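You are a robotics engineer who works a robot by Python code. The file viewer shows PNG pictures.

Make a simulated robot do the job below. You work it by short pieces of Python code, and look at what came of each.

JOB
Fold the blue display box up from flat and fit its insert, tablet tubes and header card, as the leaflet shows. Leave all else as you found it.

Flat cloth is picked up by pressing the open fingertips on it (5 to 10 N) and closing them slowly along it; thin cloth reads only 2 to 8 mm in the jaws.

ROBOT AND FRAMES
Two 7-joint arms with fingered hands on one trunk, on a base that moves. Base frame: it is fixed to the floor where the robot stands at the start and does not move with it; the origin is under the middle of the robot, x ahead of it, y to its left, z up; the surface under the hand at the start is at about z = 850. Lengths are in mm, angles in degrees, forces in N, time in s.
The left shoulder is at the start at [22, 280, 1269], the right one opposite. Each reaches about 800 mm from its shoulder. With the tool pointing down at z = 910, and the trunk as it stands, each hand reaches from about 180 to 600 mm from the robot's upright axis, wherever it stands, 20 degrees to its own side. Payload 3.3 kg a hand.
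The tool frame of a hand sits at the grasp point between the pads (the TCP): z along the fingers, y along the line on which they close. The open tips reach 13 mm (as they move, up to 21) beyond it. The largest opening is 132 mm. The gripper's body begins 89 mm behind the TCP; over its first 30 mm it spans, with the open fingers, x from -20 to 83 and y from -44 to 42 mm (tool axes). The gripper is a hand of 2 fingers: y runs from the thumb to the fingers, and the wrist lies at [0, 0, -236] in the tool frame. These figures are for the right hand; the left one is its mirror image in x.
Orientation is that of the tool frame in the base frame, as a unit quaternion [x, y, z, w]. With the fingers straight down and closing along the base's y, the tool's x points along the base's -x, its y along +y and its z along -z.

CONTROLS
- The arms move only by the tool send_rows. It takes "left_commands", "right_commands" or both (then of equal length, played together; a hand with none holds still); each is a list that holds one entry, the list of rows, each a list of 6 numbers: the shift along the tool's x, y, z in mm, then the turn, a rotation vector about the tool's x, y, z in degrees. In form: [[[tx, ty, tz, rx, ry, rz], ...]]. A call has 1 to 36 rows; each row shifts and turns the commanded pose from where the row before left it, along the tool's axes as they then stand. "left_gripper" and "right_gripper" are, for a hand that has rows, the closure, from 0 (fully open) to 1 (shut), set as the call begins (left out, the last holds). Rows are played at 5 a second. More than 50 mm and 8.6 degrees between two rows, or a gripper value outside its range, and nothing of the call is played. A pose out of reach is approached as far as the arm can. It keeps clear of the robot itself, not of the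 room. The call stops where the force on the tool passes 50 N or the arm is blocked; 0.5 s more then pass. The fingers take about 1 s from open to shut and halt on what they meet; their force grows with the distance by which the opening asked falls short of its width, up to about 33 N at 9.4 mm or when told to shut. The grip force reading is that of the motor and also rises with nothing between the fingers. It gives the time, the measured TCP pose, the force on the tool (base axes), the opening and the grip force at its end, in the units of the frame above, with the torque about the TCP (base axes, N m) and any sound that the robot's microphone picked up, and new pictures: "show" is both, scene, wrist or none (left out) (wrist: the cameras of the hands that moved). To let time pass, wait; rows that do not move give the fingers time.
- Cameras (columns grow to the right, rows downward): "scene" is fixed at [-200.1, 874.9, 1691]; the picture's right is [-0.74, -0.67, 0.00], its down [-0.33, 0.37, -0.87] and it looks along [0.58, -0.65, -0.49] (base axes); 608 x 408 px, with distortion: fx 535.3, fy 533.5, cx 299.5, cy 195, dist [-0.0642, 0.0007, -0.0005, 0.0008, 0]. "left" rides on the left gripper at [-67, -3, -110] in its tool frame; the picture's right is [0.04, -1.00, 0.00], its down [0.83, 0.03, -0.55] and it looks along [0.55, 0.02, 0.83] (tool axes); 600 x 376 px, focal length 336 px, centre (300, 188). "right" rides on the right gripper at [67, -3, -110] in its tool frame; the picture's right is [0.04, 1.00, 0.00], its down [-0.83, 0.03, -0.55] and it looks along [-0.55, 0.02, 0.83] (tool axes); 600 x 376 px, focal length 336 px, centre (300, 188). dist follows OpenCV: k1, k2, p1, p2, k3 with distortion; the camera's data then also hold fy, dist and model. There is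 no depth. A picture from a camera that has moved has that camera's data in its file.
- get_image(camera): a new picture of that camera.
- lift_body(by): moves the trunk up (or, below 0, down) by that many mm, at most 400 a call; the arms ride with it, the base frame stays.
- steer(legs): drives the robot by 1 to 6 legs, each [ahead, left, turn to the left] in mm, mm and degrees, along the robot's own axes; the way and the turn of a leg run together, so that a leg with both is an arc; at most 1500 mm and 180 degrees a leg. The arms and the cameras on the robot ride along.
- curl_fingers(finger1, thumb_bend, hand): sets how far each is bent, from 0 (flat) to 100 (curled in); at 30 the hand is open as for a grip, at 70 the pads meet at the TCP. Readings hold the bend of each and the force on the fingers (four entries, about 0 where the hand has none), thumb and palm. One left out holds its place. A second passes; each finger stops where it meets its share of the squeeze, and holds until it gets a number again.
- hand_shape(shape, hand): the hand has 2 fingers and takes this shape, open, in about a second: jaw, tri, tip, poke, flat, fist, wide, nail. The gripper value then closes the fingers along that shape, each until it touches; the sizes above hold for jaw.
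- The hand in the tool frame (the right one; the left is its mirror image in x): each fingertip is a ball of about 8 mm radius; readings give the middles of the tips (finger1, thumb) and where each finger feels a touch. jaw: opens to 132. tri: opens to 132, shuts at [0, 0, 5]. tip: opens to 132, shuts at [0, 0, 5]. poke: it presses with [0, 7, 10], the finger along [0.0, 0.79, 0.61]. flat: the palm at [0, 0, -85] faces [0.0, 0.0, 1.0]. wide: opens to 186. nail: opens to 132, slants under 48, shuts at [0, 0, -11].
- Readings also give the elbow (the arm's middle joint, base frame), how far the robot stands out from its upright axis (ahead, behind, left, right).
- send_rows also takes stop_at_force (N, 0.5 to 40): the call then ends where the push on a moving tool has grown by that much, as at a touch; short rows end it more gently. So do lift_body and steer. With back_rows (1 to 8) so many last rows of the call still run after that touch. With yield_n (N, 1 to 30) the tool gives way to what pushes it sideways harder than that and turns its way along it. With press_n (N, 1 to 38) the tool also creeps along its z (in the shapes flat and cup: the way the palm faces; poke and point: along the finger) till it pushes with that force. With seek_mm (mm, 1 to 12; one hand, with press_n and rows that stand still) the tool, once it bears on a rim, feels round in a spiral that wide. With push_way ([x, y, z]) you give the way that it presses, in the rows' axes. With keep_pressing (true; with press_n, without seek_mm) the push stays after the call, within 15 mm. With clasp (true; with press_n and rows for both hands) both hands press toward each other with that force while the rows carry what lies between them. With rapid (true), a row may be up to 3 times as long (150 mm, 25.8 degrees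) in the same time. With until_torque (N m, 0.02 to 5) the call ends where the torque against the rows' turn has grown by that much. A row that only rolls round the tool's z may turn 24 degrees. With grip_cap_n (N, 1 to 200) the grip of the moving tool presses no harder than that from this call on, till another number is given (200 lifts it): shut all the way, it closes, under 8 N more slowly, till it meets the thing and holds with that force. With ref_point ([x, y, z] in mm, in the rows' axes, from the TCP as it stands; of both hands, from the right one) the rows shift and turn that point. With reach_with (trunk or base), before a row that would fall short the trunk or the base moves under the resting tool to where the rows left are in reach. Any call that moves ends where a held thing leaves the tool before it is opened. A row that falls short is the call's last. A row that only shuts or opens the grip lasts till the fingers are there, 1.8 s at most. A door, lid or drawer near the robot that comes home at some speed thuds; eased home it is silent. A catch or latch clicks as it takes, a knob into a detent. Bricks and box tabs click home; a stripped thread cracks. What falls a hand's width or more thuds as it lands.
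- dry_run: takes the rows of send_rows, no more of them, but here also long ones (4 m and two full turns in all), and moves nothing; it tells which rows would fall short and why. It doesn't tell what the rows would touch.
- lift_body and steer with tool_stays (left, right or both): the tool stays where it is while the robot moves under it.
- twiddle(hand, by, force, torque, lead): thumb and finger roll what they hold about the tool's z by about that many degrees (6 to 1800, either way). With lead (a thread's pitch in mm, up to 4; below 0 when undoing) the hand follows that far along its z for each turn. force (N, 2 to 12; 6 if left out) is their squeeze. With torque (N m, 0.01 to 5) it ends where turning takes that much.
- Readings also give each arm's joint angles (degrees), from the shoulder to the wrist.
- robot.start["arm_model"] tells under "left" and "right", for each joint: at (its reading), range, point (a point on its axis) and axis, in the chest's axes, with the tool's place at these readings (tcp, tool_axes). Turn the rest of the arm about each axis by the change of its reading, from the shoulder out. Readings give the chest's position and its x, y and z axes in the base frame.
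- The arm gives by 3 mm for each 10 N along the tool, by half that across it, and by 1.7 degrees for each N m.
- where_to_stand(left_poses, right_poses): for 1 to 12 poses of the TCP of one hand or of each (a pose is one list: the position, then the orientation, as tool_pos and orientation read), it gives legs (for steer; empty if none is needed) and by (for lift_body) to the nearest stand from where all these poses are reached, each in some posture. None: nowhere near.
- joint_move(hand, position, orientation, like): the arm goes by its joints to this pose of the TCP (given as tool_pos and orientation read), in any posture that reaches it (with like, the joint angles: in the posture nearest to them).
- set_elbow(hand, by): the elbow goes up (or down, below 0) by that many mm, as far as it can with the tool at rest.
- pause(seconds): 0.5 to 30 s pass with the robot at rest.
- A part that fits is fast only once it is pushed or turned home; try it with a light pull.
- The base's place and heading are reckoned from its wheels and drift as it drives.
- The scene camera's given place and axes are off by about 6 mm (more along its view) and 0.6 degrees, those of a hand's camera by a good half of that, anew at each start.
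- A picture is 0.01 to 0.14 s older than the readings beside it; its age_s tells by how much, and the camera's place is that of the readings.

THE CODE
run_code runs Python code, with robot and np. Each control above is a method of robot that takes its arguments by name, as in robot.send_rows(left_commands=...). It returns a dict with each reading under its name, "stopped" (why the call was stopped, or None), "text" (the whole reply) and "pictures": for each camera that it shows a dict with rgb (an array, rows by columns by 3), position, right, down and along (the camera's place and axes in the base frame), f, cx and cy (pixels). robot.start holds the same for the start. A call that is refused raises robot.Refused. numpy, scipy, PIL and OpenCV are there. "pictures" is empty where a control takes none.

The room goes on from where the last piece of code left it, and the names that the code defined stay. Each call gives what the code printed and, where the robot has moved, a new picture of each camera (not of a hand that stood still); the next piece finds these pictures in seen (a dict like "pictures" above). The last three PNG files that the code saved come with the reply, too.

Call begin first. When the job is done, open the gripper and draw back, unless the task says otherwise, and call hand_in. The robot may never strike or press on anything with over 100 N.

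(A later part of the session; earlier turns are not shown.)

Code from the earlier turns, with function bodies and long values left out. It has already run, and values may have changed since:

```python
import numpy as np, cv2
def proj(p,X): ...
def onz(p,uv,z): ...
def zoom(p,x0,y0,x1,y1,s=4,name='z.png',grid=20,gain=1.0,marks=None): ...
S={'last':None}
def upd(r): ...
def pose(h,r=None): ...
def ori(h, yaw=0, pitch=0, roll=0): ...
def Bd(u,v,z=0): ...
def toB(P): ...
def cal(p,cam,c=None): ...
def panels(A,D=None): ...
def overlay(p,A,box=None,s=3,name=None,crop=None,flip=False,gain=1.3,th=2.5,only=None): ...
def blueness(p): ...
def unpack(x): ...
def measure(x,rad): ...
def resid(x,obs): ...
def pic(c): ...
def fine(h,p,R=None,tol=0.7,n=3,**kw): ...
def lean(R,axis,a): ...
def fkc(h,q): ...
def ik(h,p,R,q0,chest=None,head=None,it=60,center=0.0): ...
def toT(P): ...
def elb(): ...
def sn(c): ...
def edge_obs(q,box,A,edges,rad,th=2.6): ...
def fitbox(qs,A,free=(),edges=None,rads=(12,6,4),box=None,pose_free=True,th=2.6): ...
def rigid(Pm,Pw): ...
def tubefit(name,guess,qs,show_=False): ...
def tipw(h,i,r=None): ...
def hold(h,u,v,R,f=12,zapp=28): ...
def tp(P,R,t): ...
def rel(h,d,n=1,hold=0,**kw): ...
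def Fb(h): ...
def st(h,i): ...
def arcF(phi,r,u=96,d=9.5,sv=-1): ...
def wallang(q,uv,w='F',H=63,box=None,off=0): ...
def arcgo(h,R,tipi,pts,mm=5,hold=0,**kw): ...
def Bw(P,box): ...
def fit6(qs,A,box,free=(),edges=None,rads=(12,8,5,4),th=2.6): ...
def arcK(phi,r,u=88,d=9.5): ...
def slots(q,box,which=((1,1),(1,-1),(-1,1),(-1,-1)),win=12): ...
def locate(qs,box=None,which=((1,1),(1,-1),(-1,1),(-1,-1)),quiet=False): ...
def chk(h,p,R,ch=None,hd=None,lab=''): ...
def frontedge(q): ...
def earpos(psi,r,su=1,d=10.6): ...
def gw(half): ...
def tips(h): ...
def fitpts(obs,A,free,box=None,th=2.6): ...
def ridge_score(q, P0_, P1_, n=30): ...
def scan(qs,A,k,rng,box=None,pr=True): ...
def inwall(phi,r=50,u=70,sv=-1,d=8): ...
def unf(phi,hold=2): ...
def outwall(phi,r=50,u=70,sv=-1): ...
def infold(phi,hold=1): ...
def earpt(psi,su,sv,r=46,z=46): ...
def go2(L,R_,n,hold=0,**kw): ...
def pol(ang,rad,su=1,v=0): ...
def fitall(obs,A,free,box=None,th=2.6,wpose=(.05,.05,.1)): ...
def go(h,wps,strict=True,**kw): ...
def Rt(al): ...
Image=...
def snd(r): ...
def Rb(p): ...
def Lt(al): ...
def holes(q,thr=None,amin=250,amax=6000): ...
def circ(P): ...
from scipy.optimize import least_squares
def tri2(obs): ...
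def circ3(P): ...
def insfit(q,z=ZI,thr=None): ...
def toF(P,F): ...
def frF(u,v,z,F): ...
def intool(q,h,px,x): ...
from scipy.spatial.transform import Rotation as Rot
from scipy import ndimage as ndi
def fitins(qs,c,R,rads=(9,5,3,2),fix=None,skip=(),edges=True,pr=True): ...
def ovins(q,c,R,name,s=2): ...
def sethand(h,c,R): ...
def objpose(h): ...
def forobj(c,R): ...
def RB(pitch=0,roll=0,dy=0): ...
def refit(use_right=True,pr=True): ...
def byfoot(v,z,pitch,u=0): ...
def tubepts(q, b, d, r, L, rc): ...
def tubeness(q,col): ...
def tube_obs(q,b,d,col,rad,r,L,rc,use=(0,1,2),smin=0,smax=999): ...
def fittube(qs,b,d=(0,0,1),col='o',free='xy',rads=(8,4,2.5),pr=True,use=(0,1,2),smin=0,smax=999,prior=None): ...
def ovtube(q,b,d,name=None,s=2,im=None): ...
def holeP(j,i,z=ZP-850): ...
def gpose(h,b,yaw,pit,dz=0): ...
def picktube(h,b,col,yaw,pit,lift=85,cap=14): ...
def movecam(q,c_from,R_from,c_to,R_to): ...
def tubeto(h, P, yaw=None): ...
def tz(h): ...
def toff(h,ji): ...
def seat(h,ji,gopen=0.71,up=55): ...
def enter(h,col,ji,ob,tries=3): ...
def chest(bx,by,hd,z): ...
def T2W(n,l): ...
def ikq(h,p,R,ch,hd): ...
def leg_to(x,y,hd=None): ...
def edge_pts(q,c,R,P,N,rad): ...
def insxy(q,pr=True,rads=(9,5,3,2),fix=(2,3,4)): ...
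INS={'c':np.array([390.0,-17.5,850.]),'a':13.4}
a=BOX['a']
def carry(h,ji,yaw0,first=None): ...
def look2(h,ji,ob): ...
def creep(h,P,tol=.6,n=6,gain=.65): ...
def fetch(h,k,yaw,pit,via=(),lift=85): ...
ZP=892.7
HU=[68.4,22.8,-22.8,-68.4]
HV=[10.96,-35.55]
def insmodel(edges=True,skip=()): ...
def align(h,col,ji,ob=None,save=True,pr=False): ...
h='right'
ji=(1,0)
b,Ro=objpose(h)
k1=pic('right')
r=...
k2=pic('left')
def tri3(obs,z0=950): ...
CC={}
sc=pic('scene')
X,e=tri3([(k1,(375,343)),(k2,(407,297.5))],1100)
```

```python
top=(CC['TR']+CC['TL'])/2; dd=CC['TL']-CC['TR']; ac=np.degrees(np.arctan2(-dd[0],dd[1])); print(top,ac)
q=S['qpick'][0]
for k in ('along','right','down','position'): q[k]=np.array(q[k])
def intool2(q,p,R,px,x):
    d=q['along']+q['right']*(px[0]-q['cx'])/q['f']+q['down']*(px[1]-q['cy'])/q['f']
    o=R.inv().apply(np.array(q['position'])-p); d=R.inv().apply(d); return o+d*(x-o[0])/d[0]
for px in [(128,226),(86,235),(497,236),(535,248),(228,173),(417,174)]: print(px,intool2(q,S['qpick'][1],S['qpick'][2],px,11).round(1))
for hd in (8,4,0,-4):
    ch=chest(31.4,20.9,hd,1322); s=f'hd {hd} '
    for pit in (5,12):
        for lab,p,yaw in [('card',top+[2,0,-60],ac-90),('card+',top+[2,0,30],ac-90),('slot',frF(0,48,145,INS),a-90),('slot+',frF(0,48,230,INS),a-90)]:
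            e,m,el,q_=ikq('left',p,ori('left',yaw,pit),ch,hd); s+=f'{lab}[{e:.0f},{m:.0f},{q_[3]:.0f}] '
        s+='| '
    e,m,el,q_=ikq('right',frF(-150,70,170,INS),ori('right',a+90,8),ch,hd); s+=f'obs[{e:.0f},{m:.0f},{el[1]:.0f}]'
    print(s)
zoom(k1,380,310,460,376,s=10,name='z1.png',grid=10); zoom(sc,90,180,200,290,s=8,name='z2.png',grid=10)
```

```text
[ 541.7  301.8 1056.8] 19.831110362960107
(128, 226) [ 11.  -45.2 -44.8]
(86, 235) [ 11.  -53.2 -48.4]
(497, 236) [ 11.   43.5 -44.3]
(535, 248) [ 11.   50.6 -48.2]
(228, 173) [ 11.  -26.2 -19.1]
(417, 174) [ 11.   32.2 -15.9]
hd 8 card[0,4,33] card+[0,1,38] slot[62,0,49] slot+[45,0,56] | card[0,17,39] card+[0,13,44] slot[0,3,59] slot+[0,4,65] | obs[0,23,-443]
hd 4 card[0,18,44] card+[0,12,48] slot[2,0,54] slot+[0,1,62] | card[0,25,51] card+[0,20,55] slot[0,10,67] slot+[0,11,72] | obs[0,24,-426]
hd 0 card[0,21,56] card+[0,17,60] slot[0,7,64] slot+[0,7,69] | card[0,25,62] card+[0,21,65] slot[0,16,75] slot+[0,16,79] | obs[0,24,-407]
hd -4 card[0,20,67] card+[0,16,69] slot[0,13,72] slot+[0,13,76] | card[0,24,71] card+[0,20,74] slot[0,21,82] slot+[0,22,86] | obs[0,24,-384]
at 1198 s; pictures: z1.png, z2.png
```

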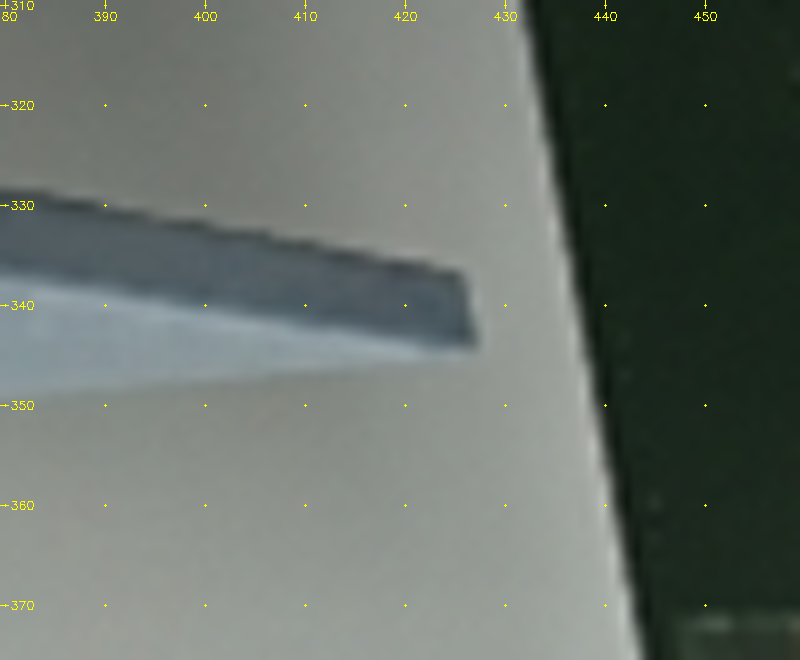

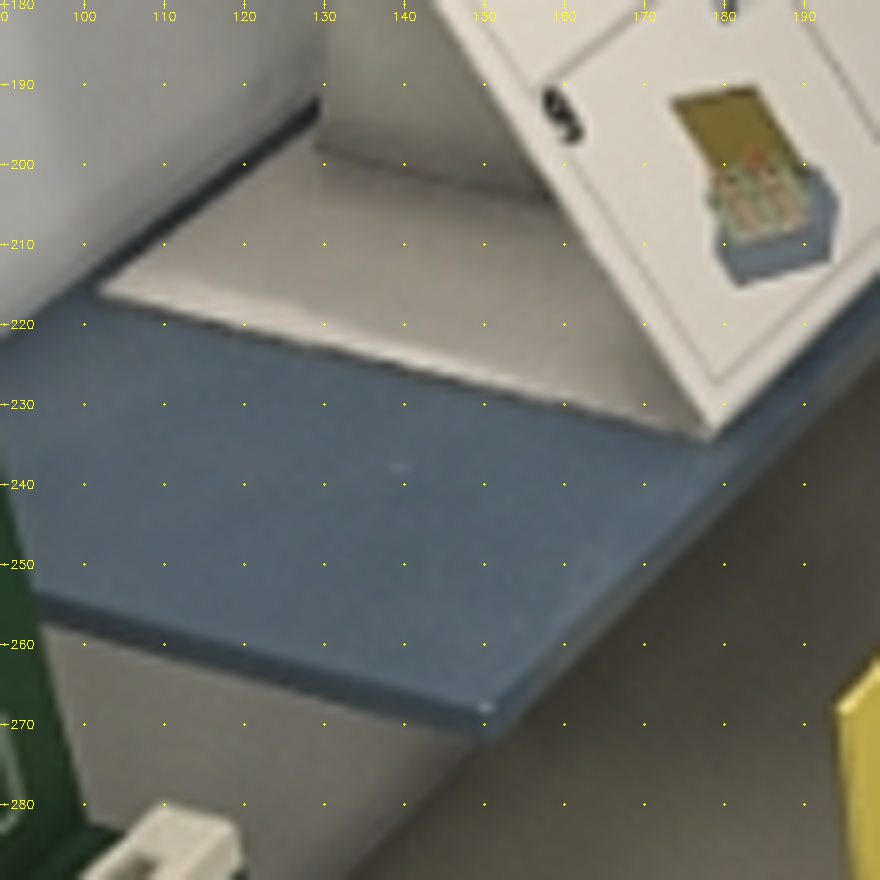

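```python
r=go('left',[(np.array([460,265,1125]),ori('left',-30,12))],quiet=True); 
r=go('right',[(frF(-150,70,215,INS),ori('right',a+70,10))],quiet=True); elb(); print(S['last']['left_joint angles'])
r=upd(robot.steer(legs=[[0,0,-17]],tool_stays='both')); snd(r); elb(); print(r['left_joint angles'],r['right_joint angles'])
r=go('left',[(np.array([480,290,1125]),ori('left',ac-90,10))],quiet=True,grip=0.0); elb(); k3=pic('left')
zoom(k3,0,0,600,376,s=2,name='z1.png',grid=50,gain=1.2)
```

```text
elbows T: L [ 337.9  287.7 1477.9] R [ 214.8 -484.2 1405.8] base [31.4, 20.9, 15.0] chest [38.3, 20.6, 1322.8]
[126.0, 10.4, -128.8, 87.2, -48.0, 29.5, 36.0]
  elbows T: L [ 401.5  320.8 1485.4] R [ 180.7 -413.6 1402.2] base [29.3, 21.0, -1.4] chest [38.4, 20.7, 1322.8]
[134.3, 35.4, -131.3, 112.2, -55.7, 18.7, 45.4] [108.5, 14.9, -114.3, 76.6, -65.3, 25.2, -20.7]
  elbows T: L [ 421.1  312.5 1452.4] R [ 180.7 -413.6 1402.2] base [29.3, 21.0, -1.3] chest [38.6, 21.7, 1323.9]
at 1207 s; pictures: scene, right, left, z1.png
```

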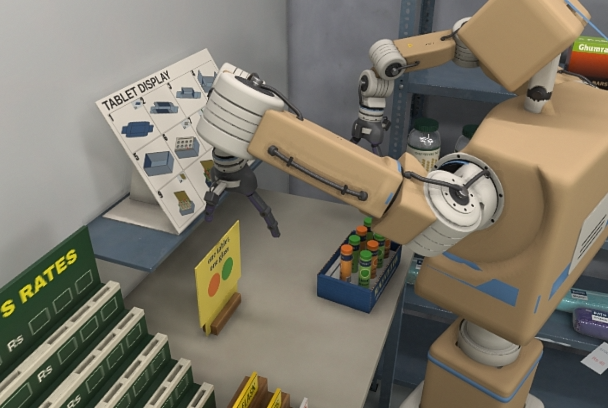

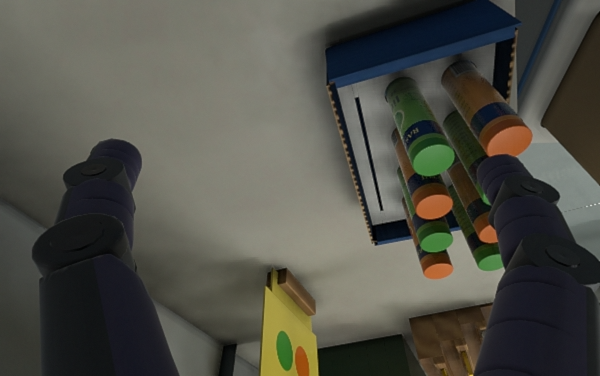

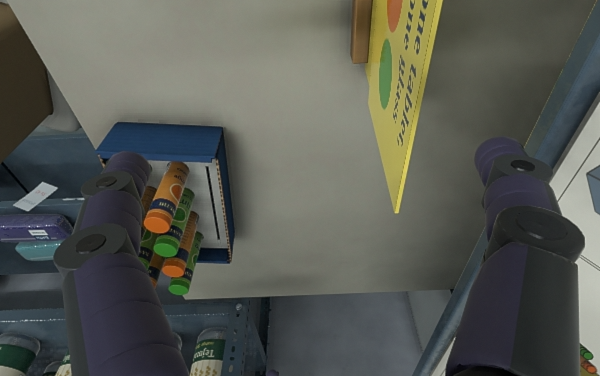

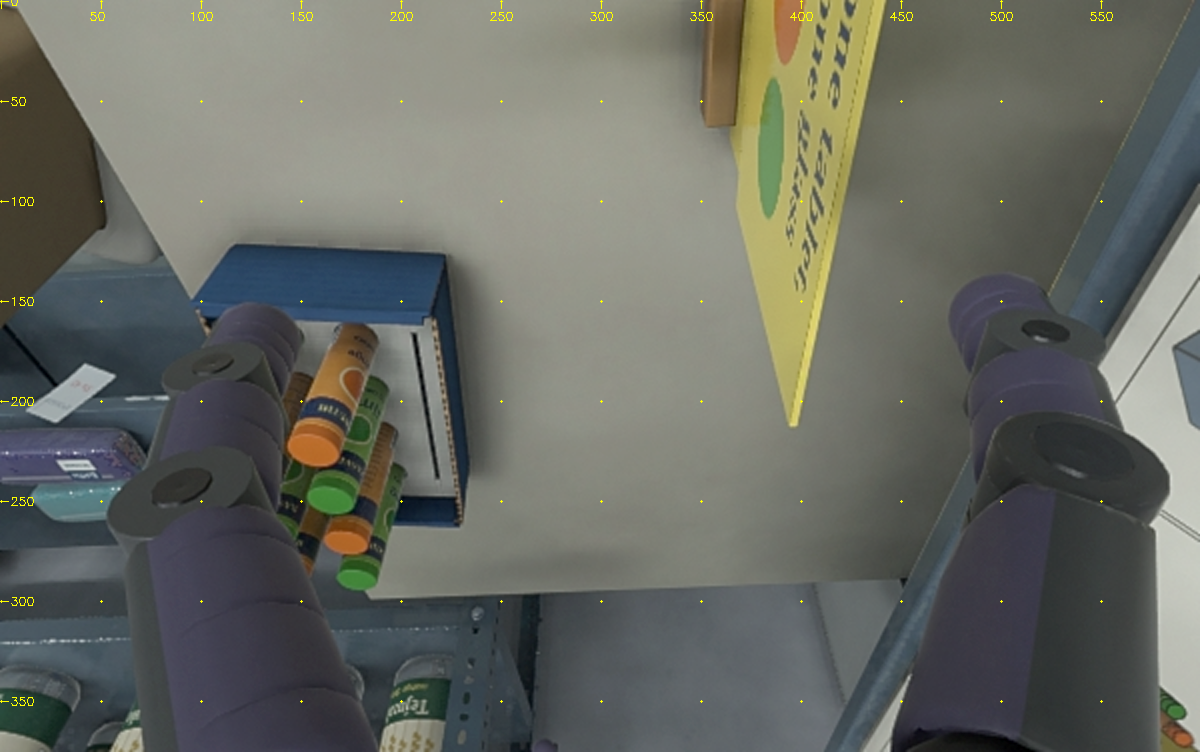

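```python
for px in [(394,212),(398.3,212.5),(436,0),(443,0)]: print('card top',toT(onz(k3,px,1056.5)).round(1))
for z in (1080,1085,1090):
    print(z,'k3',[toT(onz(k3,px,z))[:2].round(1).tolist() for px in [(595,0),(524,140),(415,372)]])
    print(z,'k2',[toT(onz(k2,px,z))[:2].round(1).tolist() for px in [(0,311),(250,290),(475,270)]],'k1',[toT(onz(k1,px,z))[:2].round(1).tolist() for px in [(0,260),(200,295),(426,337)]])
zoom(k3,340,0,460,220,s=5,name='z1.png',grid=10)
kR=pic('right'); zoom(kR,240,255,330,376,s=8,name='z2.png',grid=10,gain=1.3)
```

```text
card top [ 610.3   -7.5 1056.5]
card top [ 613.5   -8.3 1056.5]
card top [ 612.2  132.8 1056.5]
card top [ 615.3  132.6 1056.5]
1080 k3 [[665.0, 134.9], [663.0, 69.5], [662.8, -276.9]]
1080 k2 [[676.5, -322.5], [682.7, -13.1], [684.1, 200.5]] k1 [[688.5, -266.8], [684.1, -108.5], [688.5, 284.2]]
1085 k3 [[661.2, 136.4], [659.2, 73.4], [659.0, -260.9]]
1085 k2 [[662.1, -302.2], [668.0, -7.2], [669.3, 196.6]] k1 [[668.2, -265.3], [664.1, -116.8], [668.1, 251.8]]
1090 k3 [[657.3, 138.0], [655.4, 77.2], [655.2, -245.0]]
1090 k2 [[647.7, -281.9], [653.3, -1.2], [654.5, 192.7]] k1 [[647.9, -263.9], [644.0, -125.1], [647.8, 219.5]]
at 1207 s; pictures: z1.png, z2.png
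```

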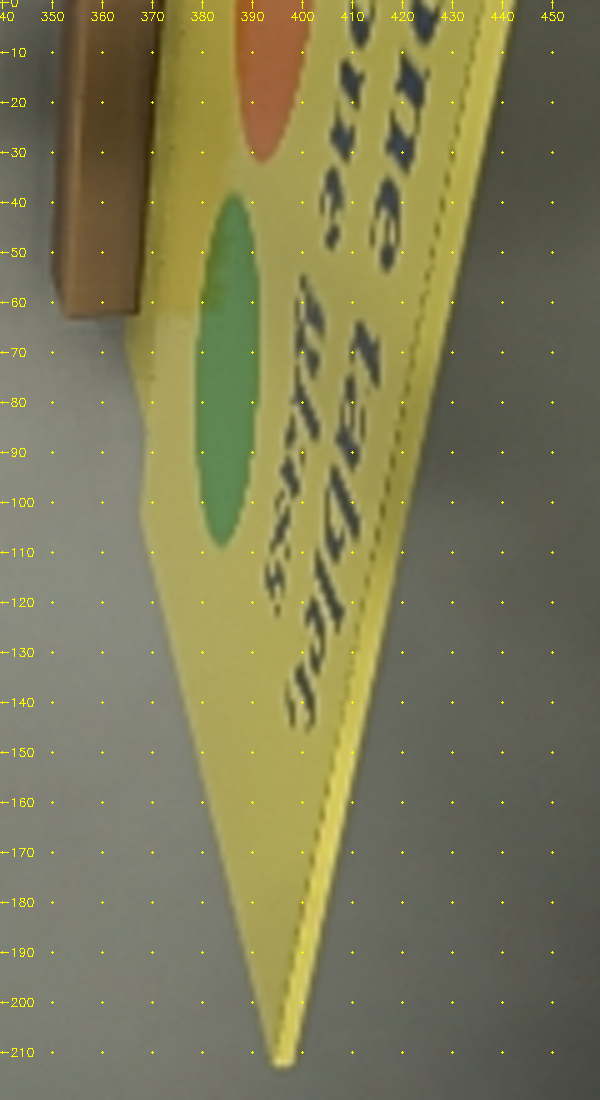

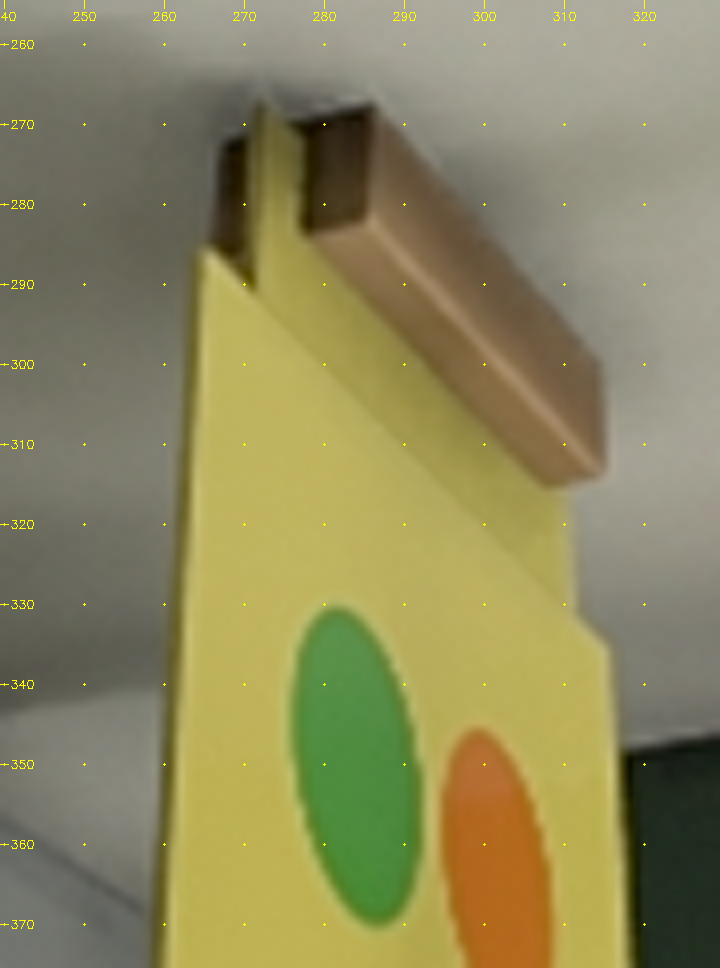

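```python
r=go('left',[(np.array([450,200,1125]),ori('left',ac-90,10)),(frF(90,70,235,INS),ori('left',a-90,8))],quiet=True,grip=0.9); print(S['last']['left_fingertips'],S['last']['left_bend'])
chk('right',frF(-70,70,270,INS),ori('right',a+90,35))
r=go('right',[(frF(-70,70,270,INS),ori('right',a+90,30))],quiet=True,strict=False); elb(); kh=pic('right')
def recttool(q,h,x,name,s=3):
    p,R=pose(h); ys=np.arange(-90,90,1/s); zs=np.arange(-260,30,1/s); Z,Y=np.meshgrid(zs,ys,indexing='ij')
    X=p+R.apply(np.stack([np.full(Y.size,x),Y.ravel(),Z.ravel()],1)); uv=np.nan_to_num(proj(q,X),nan=-10).astype(np.float32).reshape(*Y.shape,2)
    im=cv2.remap(np.ascontiguousarray(q['rgb']),uv[...,0],uv[...,1],cv2.INTER_CUBIC); im=np.clip(255*(im/255.)**(1/1.6),0,255).astype(np.uint8); ov=im.copy()
    for y in range(-80,90,10): cv2.line(ov,(int((y+90)*s),0),(int((y+90)*s),im.shape[0]),(255,255,0),1)
    for z in range(-260,30,20): cv2.line(ov,(0,int((z+260)*s)),(im.shape[1],int((z+260)*s)),(255,255,0),1)
    im=cv2.addWeighted(ov,.25,im,.75,0)
    for y in range(-80,90,20): cv2.putText(im,str(y),(int((y+90)*s)-8,im.shape[0]-4),0,.4,(255,255,0),1)
    for z in range(-240,30,20): cv2.putText(im,str(z),(2,int((z+260)*s)),0,.4,(255,255,0),1)
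    Image.fromarray(im).save(name)
recttool(kh,'left',5,'z1.png',s=4)
```

```text
[[0.4, 13.4, 3.7], [-0.3, -19.3, 4.0]] [67.0, 62.0]
 right [ 108   20 -112   75  -48   44  -34] err 0.0 m 35 elbowT [ 169. -437. 1398.] wristT [ 356. -370. 1371.]
  elbows T: L [ 418.1  166.1 1437.2] R [ 174.7 -425.3 1401.1] base [29.3, 21.0, -1.3] chest [39.1, 19.3, 1322.7]
at 1211 s; pictures: scene, right, left, z1.png
```

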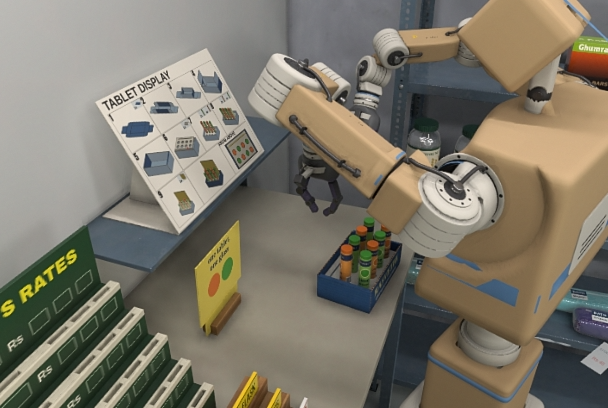

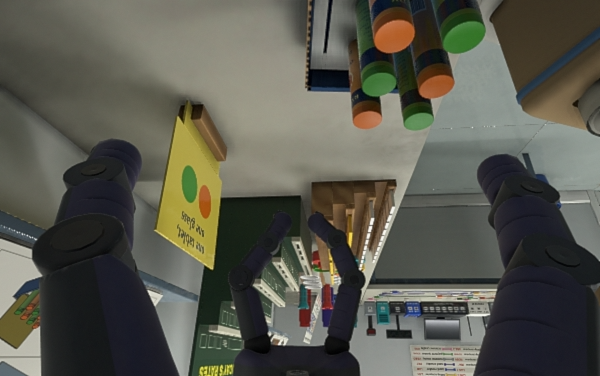

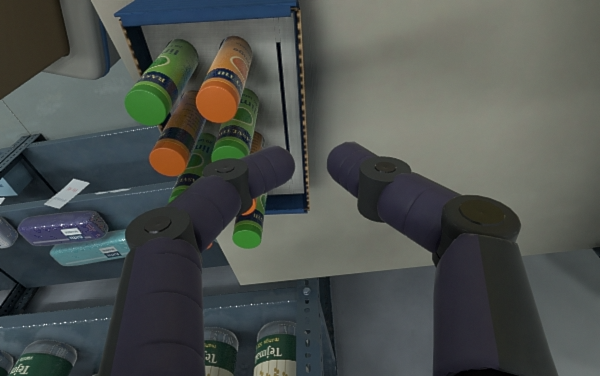

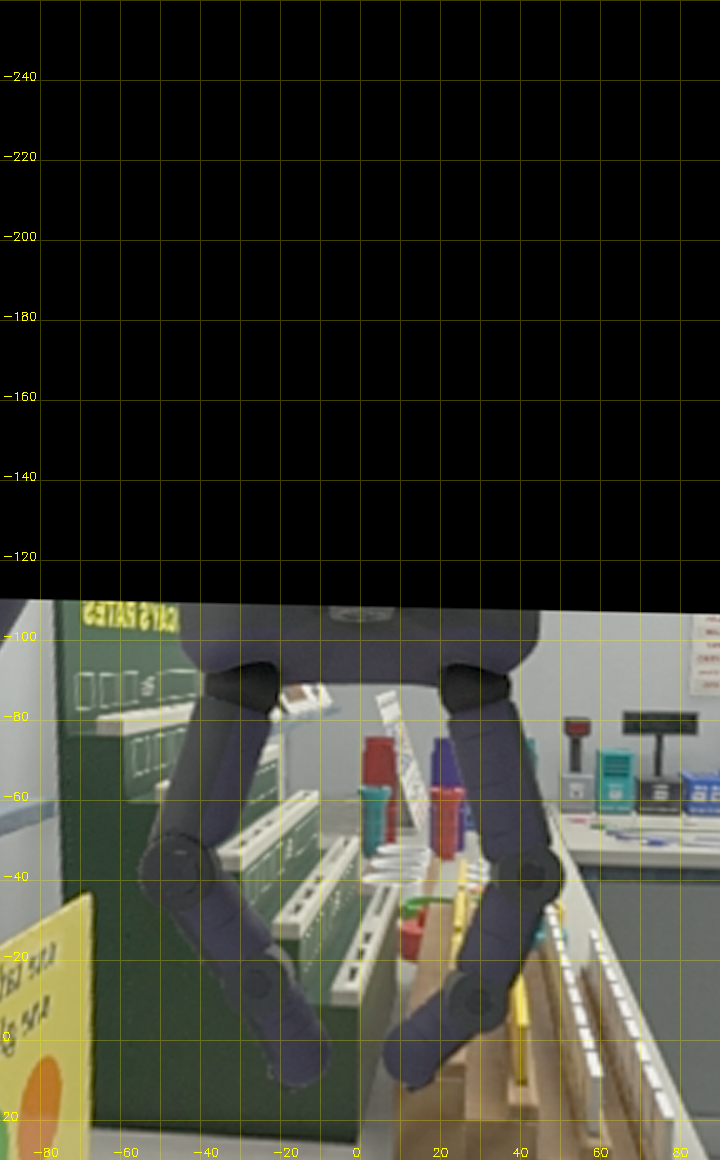

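```python
CD={'wt':73.5,'ht':45.,'wb':95.,'H':206.,'t':3.}
def cardedges(D):
    wt,ht,wb,H=D['wt'],D['ht'],D['wb'],D['H']
    return [((-wt,0),(wt,0),(0,-1)),((wt,0),(wt,ht),(1,0)),((-wt,0),(-wt,ht),(-1,0)),((wt,ht),(wb,ht),(0,-1)),((-wt,ht),(-wb,ht),(0,-1)),((wb,ht),(wb,H),(1,0)),((-wb,ht),(-wb,H),(-1,0)),((-wb,H),(wb,H),(0,1))]
CN=[24,8,8,4,4,20,20,24]
def cardpts(D):
    out=[]
    for e,((y0,z0),(y1,z1),n) in enumerate(cardedges(D)):
        for f in (np.arange(CN[e])+.5)/CN[e]: out.append((y0+(y1-y0)*f,z0+(z1-z0)*f,n[0],n[1],e))
    return np.array(out)
def yellowness(q):
    im=q['rgb'].astype(float); return np.minimum(im[...,0],im[...,1]*1.05)-im[...,2]-1.2*np.abs(im[...,0]-im[...,1]*1.05),im.sum(2)+25
def card_obs(q,c,R,D,rad,use):
    y,Sx=yellowness(q); g=y/Sx*300; A=cardpts(D); out=[]; s=np.arange(-rad-2,rad+2.01,.25)
    for k,(yy,zz,ny,nz,e) in enumerate(A):
        if e not in use: continue
        X=c+R.apply([0,yy,zz]); uv,u2,u3,u4=proj(q,np.array([X,X+R.apply([0,nz,-ny]),X+R.apply([0,ny,nz]),X+R.apply([1,0,0])]))
        if not np.isfinite(uv).all(): continue
        t=u2-uv; t/=np.linalg.norm(t); n=np.array([t[1],-t[0]]); n*=np.sign((u3-uv)@n); sx=np.sign((u4-uv)@n)
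        uv=proj(q,(c+R.apply([sx*D['t']/2,yy,zz]))[None])[0]; pp=uv+s[:,None]*n
        if pp.min()<1 or pp[:,0].max()>g.shape[1]-2 or pp[:,1].max()>g.shape[0]-2: continue
        pr=ndi.map_coordinates(g,pp[:,::-1].T,order=1); gr=-np.gradient(ndi.gaussian_filter1d(pr,2))*4; i=5+int(np.argmax(gr[5:-5]))
        hi=pr[max(i-10,0):i].max(); lo=pr[min(i+9,len(s)-1)]
        if gr[i]<5 or hi<22 or lo>.5*hi: continue
        c3=np.stack([ndi.map_coordinates(q['rgb'][...,j].astype(float),pp[max(i-7,0):i+8,::-1].T,order=1) for j in range(3)],1)
        if c3[-1].sum()<120 and c3[-1][2]>=c3[-1][1] and c3[-1][0]>.7*c3[-1][1]: continue  # finger in front
        out.append((k,sx,uv+s[i]*n,n))
    return out
def fitcard(qs,c,R,dims=(),rads=(8,4,2.5),use=range(8),w=None,pr=True):
    c=np.array(c,float); x=np.zeros(6+len(dims)); ww=np.r_[np.full(6,.02) if w is None else w,np.full(len(dims),.05)]
    def un(x):
        D=dict(CD); D.update({k:CD[k]+v for k,v in zip(dims,x[6:])}); return c+R.apply(x[:3]),R*Rot.from_rotvec(np.radians(x[3:6])),D
    def res(x,O):
        c2,R2,D=un(x); A=cardpts(D); rr=[]
        for q,o in zip(qs,O):
            if o: rr+=list(np.sum((proj(q,c2+R2.apply([[sx*D['t']/2,A[k,0],A[k,1]] for k,sx,_,_ in o]))-np.array([a_[2] for a_ in o]))*np.array([a_[3] for a_ in o]),1))
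        return np.r_[rr,x*ww]
    for rad in rads:
        O=[card_obs(q,*un(x),rad,use) for q in qs]; x=least_squares(res,x,args=(O,),loss='cauchy',f_scale=.7).x
    n=sum(map(len,O)); rr=res(x,O)[:n]; c2,R2,D=un(x)
    if pr: print('card n',[len(o) for o in O],'med',round(float(np.median(np.abs(rr))),2),'c',c2.round(1),'ypr',R2.as_euler('ZYX',degrees=True).round(2),{k:round(D[k],1) for k in dims})
    return c2,R2,D
def ovcard(q,c,R,name=None,s=2,im=None):
    if im is None: im=cv2.resize(q['rgb'],None,fx=s,fy=s,interpolation=cv2.INTER_CUBIC)
    A=cardpts(CD)
    for sx in (-1,1):
        for p in proj(q,c+R.apply(np.c_[np.full(len(A),sx*CD['t']/2),A[:,:2]])):
            if np.isfinite(p).all() and abs(p).max()<2000: cv2.circle(im,tuple(int(v) for v in ((p+.5)*s-.5).round()),1,(255,0,0) if sx<0 else (0,0,255),-1)
    if name: Image.fromarray(im).save(name)
    return im
Rc=Rot.from_euler('ZYX',[ac,-1.4,0],degrees=True); cc=top-Rc.apply([0,0,206])
cc,Rc,D=fitcard([k1,k2],cc,Rc,dims=('wt','ht','wb','H'),use=(1,2,3,4,5,6,7),w=[.02,.02,2,.02,.02,.02]); ovcard(k2,cc,Rc,'z1.png')
cc2,Rc2,_=fitcard([k3,kR,kh],cc+[-2,6,0],Rc,use=(1,2,3,4,5,6,7),w=[.02,.02,2,.5,.02,.02]); ovcard(kh,cc2,Rc2,'z2.png'); ovcard(k3,cc2,Rc2,'z3.png')
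print(toT(cc2+Rc2.apply([0,0,206])))
```

```text
Traceback (most recent call last):
  File "code182", line 52, in <module>
    cc,Rc,D=fitcard([k1,k2],cc,Rc,dims=('wt','ht','wb','H'),use=(1,2,3,4,5,6,7),w=[.02,.02,2,.02,.02,.02]); ovcard(k2,cc,Rc,'z1.png')
            ~~~~~~~^^^^^^^^^^^^^^^^^^^^^^^^^^^^^^^^^^^^^^^^^^^^^^^^^^^^^^^^^^^^^^^^^^^^^^^^^^^^^^^^^^^^^^^
  File "code182", line 39, in fitcard
    O=[card_obs(q,*un(x),rad,use) for q in qs]; x=least_squares(res,x,args=(O,),loss='cauchy',f_scale=.7).x
       ~~~~~~~~^^^^^^^^^^^^^^^^^^
  File "code182", line 17, in card_obs
    X=c+R.apply([0,yy,zz]); uv,u2,u3,u4=proj(q,np.array([X,X+R.apply([0,nz,-ny]),X+R.apply([0,ny,nz]),X+R.apply([1,0,0])]))
                                        ~~~~^^^^^^^^^^^^^^^^^^^^^^^^^^^^^^^^^^^^^^^^^^^^^^^^^^^^^^^^^^^^^^^^^^^^^^^^^^^^^^^
TypeError: 'scipy.spatial.transform._rotation.Rotation' object is not callable
at 1211 s; pictures: none, as the robot has not moved
```

```python
import dis
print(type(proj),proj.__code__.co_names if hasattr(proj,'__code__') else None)
import traceback
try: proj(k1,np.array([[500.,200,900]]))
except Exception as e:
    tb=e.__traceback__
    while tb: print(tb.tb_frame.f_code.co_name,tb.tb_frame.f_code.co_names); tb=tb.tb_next
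users=[n for n,f in list(globals().items()) if hasattr(f,'__code__') and 'Rc' in f.__code__.co_names]; print(users)
dis.dis(proj)
```

```text
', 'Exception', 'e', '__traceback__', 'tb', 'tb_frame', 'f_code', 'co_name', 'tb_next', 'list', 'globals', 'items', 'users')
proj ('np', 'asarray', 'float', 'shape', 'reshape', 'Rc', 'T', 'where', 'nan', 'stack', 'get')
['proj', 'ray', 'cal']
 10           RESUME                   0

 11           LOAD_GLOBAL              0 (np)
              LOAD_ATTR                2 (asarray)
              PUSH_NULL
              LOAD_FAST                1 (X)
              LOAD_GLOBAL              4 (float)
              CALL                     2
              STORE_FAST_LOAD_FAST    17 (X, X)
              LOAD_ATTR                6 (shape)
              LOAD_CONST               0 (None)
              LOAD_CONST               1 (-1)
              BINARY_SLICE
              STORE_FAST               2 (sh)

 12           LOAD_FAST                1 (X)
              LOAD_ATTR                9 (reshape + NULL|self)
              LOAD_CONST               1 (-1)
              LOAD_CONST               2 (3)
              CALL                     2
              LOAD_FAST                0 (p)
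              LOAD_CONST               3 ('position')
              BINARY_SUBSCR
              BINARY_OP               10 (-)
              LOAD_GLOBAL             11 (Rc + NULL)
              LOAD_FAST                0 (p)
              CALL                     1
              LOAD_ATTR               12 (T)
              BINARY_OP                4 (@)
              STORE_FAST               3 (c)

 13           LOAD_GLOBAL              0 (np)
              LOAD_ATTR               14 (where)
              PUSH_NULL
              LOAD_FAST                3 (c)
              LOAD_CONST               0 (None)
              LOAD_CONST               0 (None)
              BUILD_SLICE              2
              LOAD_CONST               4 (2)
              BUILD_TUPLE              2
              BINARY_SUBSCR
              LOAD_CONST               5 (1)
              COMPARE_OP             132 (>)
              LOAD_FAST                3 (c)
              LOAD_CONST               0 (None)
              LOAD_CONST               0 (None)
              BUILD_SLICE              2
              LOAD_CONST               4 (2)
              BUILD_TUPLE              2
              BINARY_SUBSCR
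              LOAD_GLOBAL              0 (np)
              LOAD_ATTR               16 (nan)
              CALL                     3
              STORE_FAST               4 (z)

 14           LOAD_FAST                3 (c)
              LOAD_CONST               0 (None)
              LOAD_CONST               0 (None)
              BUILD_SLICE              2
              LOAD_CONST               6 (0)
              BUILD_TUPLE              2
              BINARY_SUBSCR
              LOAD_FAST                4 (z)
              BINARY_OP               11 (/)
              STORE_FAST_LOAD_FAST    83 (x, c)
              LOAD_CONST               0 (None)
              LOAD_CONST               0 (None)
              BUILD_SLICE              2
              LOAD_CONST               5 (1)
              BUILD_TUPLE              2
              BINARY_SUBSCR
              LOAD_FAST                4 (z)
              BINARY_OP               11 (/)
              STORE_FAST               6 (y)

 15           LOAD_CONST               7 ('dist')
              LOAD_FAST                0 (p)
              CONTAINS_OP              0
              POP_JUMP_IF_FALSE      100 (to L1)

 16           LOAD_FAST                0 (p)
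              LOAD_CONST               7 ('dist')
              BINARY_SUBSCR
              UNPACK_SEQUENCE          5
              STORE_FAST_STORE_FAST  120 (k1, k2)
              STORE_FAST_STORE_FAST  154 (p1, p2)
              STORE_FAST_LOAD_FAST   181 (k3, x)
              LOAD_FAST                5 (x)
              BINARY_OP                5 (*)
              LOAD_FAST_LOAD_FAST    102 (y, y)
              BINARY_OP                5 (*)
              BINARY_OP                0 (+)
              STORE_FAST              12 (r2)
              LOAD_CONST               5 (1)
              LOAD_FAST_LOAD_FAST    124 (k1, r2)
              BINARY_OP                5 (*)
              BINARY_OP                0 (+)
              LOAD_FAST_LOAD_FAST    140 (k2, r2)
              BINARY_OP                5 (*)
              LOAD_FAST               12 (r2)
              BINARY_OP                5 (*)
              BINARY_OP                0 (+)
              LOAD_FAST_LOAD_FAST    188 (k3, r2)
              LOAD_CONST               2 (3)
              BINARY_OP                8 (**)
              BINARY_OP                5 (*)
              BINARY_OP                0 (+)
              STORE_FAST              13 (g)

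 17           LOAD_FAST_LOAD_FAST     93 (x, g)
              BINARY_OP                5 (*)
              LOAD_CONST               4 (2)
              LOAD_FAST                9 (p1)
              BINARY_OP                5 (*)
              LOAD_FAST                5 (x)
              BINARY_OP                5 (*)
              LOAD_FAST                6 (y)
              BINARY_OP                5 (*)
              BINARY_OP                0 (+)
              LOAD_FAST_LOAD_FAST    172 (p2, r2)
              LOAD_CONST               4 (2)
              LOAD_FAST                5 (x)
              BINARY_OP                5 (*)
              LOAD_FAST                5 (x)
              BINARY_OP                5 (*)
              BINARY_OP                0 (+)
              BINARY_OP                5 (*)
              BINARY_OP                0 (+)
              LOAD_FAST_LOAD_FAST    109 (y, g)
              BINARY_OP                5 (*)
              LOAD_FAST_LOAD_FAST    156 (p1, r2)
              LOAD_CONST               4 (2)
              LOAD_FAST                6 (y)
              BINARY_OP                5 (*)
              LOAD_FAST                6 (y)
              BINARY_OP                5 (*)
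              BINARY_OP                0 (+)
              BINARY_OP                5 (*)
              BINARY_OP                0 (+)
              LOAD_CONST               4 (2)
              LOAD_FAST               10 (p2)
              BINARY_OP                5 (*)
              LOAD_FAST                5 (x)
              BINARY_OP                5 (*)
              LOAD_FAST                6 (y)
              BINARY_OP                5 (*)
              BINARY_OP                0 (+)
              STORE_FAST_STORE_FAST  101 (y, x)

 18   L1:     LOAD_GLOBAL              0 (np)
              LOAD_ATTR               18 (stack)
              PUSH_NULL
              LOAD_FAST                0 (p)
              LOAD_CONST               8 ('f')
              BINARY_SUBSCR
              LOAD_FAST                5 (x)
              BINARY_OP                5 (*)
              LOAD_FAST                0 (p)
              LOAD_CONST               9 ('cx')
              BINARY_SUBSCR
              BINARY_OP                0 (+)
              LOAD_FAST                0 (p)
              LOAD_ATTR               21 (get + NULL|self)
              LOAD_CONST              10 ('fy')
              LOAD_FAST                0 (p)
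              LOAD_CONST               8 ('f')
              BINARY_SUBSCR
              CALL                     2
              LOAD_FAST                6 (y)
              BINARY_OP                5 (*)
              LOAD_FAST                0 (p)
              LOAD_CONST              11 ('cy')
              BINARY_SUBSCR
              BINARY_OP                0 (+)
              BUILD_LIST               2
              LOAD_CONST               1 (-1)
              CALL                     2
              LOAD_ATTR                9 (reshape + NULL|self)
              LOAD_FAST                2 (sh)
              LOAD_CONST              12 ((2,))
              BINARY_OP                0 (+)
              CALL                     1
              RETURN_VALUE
at 1211 s; pictures: none, as the robot has not moved
```

```python
RK=Rc
def Rc(p): return np.array([p['right'],p['down'],p['along']],float)
print(proj(k2,CC['TR'][None]),onz(k3,(394,212),1056.5),toT(onz(k3,(394,212),1056.5)))
cc,RK,D=fitcard([k1,k2],cc,RK,dims=('wt','ht','wb','H'),use=(1,2,3,4,5,6,7),w=[.02,.02,2,.02,.02,.02]); ovcard(k2,cc,RK,'z1.png')
cc2,RK2,_=fitcard([k3,kR,kh],cc+[-2,6,0],RK,use=(1,2,3,4,5,6,7),w=[.02,.02,2,.5,.02,.02]); ovcard(kh,cc2,RK2,'z2.png'); ovcard(k3,cc2,RK2,'z3.png')
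print(toT(cc2+RK2.apply([0,0,206])))
```

```text
[[222.2 240.4]] [ 570.2  217.7 1056.5] [ 610.3   -7.5 1056.5]
card n [82, 88] med 0.25 c [548.5 303.1 850.9] ypr [20.  -2.2 -0.3] {'wt': np.float64(75.8), 'ht': np.float64(44.2), 'wb': np.float64(96.1), 'H': np.float64(207.7)}
card n [50, 38, 79] med 0.27 c [544.5 305.8 854. ] ypr [21.3 -1.9 -0.4] {}
[ 612.1   85.4 1059.9]
at 1211 s; pictures: z1.png, z2.png, z3.png
```

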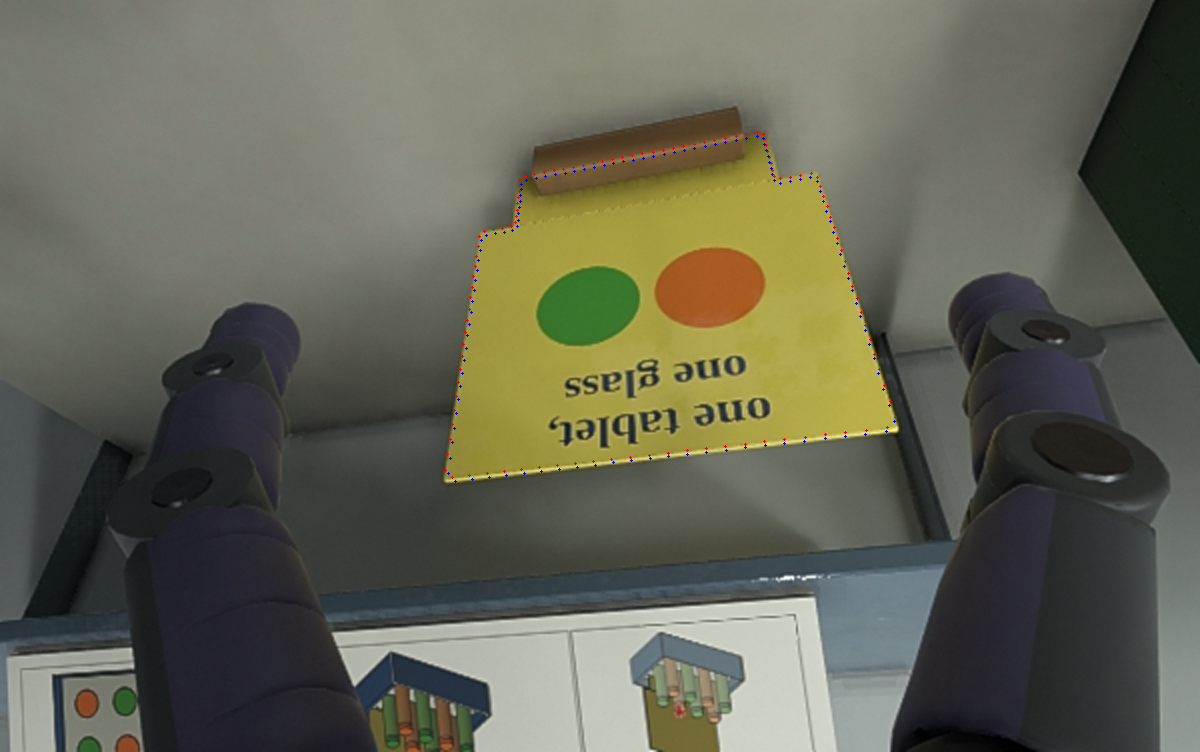

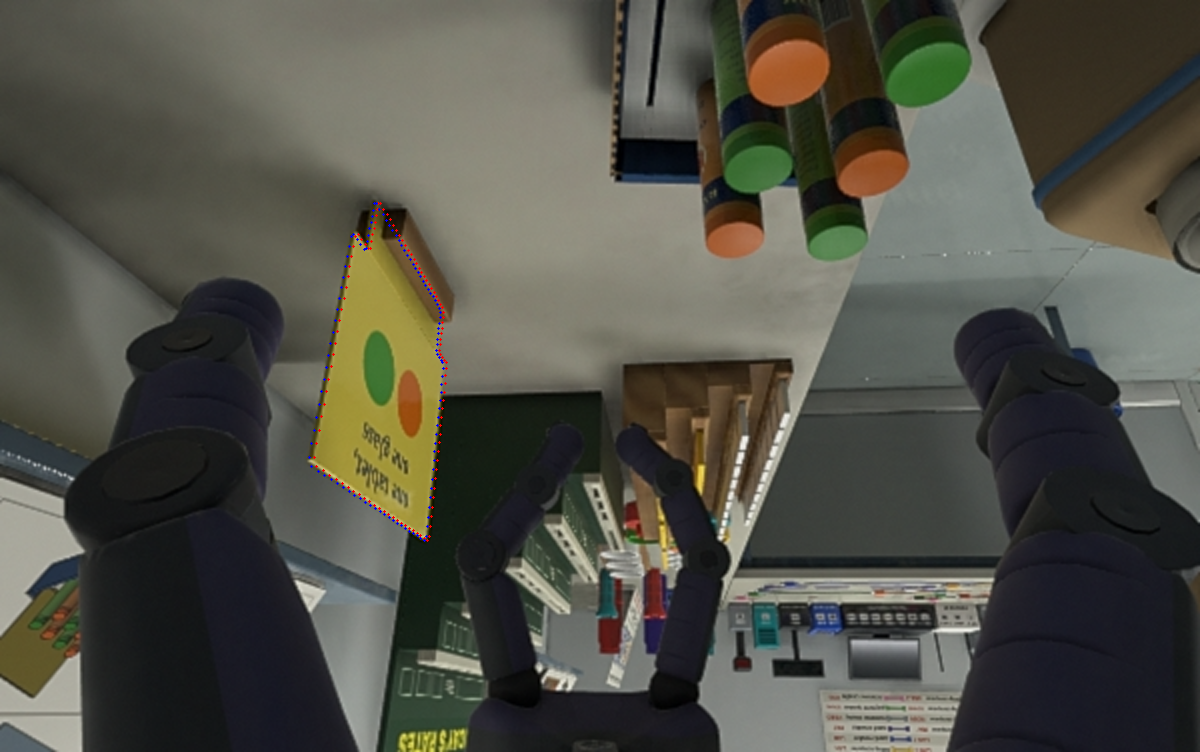

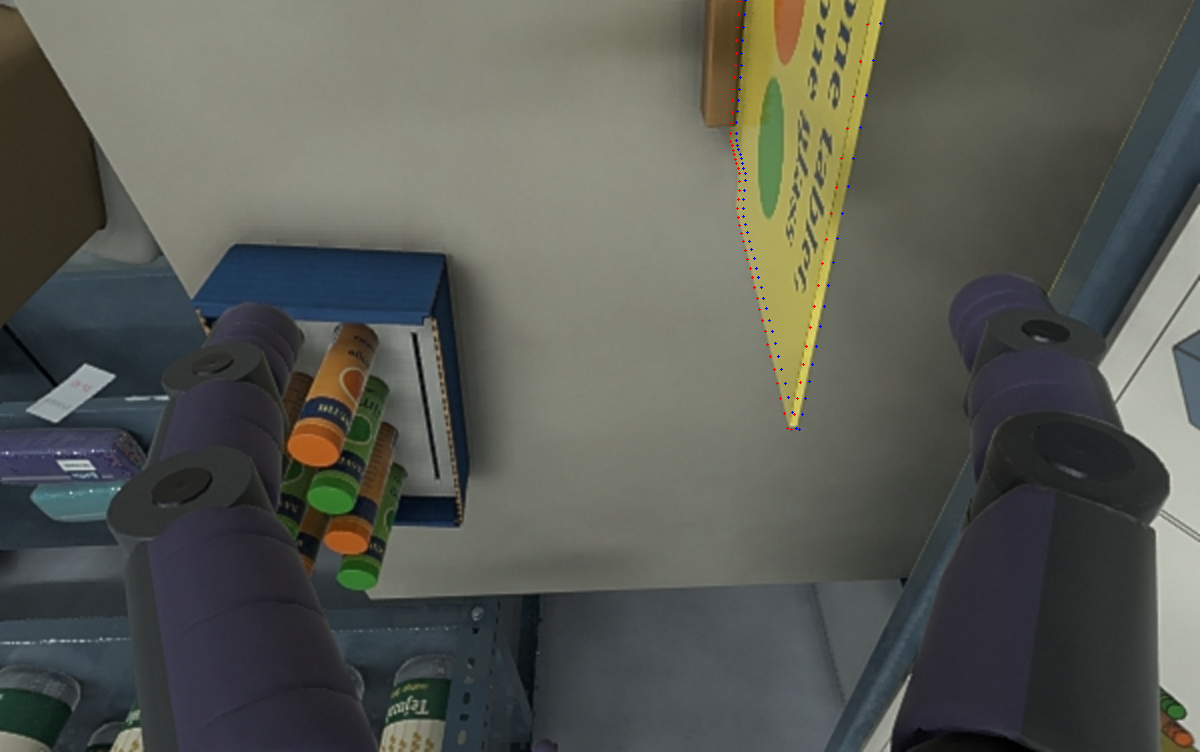

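```python
CD.update({'wt':75.,'ht':44.5,'wb':95.5,'H':207.5,'t':2.6})
RK=Rot.from_euler('ZYX',[21.1,-2.0,0],degrees=True); ctop=np.r_[T2W(612.8,85.5),1058.]; cc=ctop-RK.apply([0,0,207.5])
lK=RK.apply([0,1,0]); nK=np.array([lK[1],-lK[0],0])
def cpose(depth,th,dn=0,dz=0):
    R=Rot.from_rotvec(-np.radians(th)*lK)*ori('left',21.1-90,4)
    return tp(ctop-RK.apply([0,0,depth])+dn*nK+[0,0,dz],R,(0,0,4))
OUT=np.array([(-27,5),(-36,-15),(-50,-33),(-55.5,-42),(-54,-50),(-40,-88),(-44,-98),(-46,-110),(-46,-138),(-50,-200)])
OUTd=np.vstack([np.linspace(OUT[i],OUT[i+1],8) for i in range(len(OUT)-1)])
def clear(P):
    p,R=P; best=99
    for x in (-20,0,20):
        X=np.array([toT(p+R.apply([x,y,z])) for y,z in OUTd]); n,z=X[:,0],X[:,2]
        edge=np.where(z>1099,658+8+(z-1099)*.35,658); dn_=edge-n; dz_=np.maximum(1086-z,0)
        best=min(best,np.min(np.where(dz_>0,np.hypot(np.maximum(dn_,0),dz_),dn_)))
    return round(float(best),1)
PATH=[(-25,26),(0,26),(15,26),(28,25),(38,23),(46,19),(53,15),(60,11),(66,8),(69,7)]
print([(d,t,clear(cpose(d,t))) for d,t in PATH]); print([(dz,clear(cpose(69,7,0,dz))) for dz in (0,10,20,28,35)])
for d,t in [PATH[0],PATH[4],PATH[-1]]: chk('left',*cpose(d,t))
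r=go('right',[(frF(-60,130,215,INS),ori('right',a+70,25))],quiet=True); elb()
r=go('left',[(np.array([460,230,1110]),ori('left',ac-90,6)),cpose(-32,26,-40),cpose(-25,26)],quiet=True,mm=15,grip=0.85,stop_at_force=4); elb(); print(fine('left',*cpose(-25,26),n=2),S['last']['left_fingertips'])
k4=pic('left'); k5=pic('right'); c4,R4,_=fitcard([k4,k5],cc,RK,use=(1,2,3,4,5,6,7),w=[.02,.02,2,.5,.02,.02]); print(toT(c4+R4.apply([0,0,207.5])),toT(tipw('left',0)),toT(tipw('left',1))); ovcard(k4,c4,R4,'z1.png');
```

```text
[(-25, 26, 20.6), (0, 26, 19.0), (15, 26, 15.0), (28, 25, 12.5), (38, 23, 10.5), (46, 19, 11.3), (53, 15, 12.6), (60, 11, 13.0), (66, 8, 12.6), (69, 7, 11.0)]
[(0, 11.0), (10, 8.3), (20, 4.0), (28, 0.7), (35, -2.0)]
 left [ 117   34 -121  104  -65   -9   -1] err 0.0 m 19 elbowT [ 439.  294. 1424.] wristT [ 486.  108. 1366.]
 left [ 105   35 -118   98  -63  -13   -7] err 0.0 m 21 elbowT [ 452.  290. 1375.] wristT [ 508.  110. 1310.]
 left [ 100   29 -119   74  -62   10  -20] err 0.0 m 22 elbowT [ 457.  259. 1357.] wristT [ 566.  103. 1295.]
  elbows T: L [ 418.1  166.1 1437.2] R [ 205.5 -390.2 1369.3] base [29.3, 21.1, -1.3] chest [39.2, 19.6, 1322.7]
  elbows T: L [ 436.7  294.8 1433.9] R [ 205.5 -390.2 1369.3] base [29.3, 21.0, -1.3] chest [38.4, 21.5, 1323.7]
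[-1.3 -1.3  0.6] [[0.5, 16.9, 4.4], [0.2, -18.2, 4.8]]
card n [43, 74] med 0.27 c [544.6 306.  852.1] ypr [21.  -1.7 -0.3] {}
[ 612.7   85.2 1059.5] [ 595.3   84.4 1075.8] [ 626.9   84.4 1091. ]
at 1224 s; pictures: scene, right, left, z1.png
```

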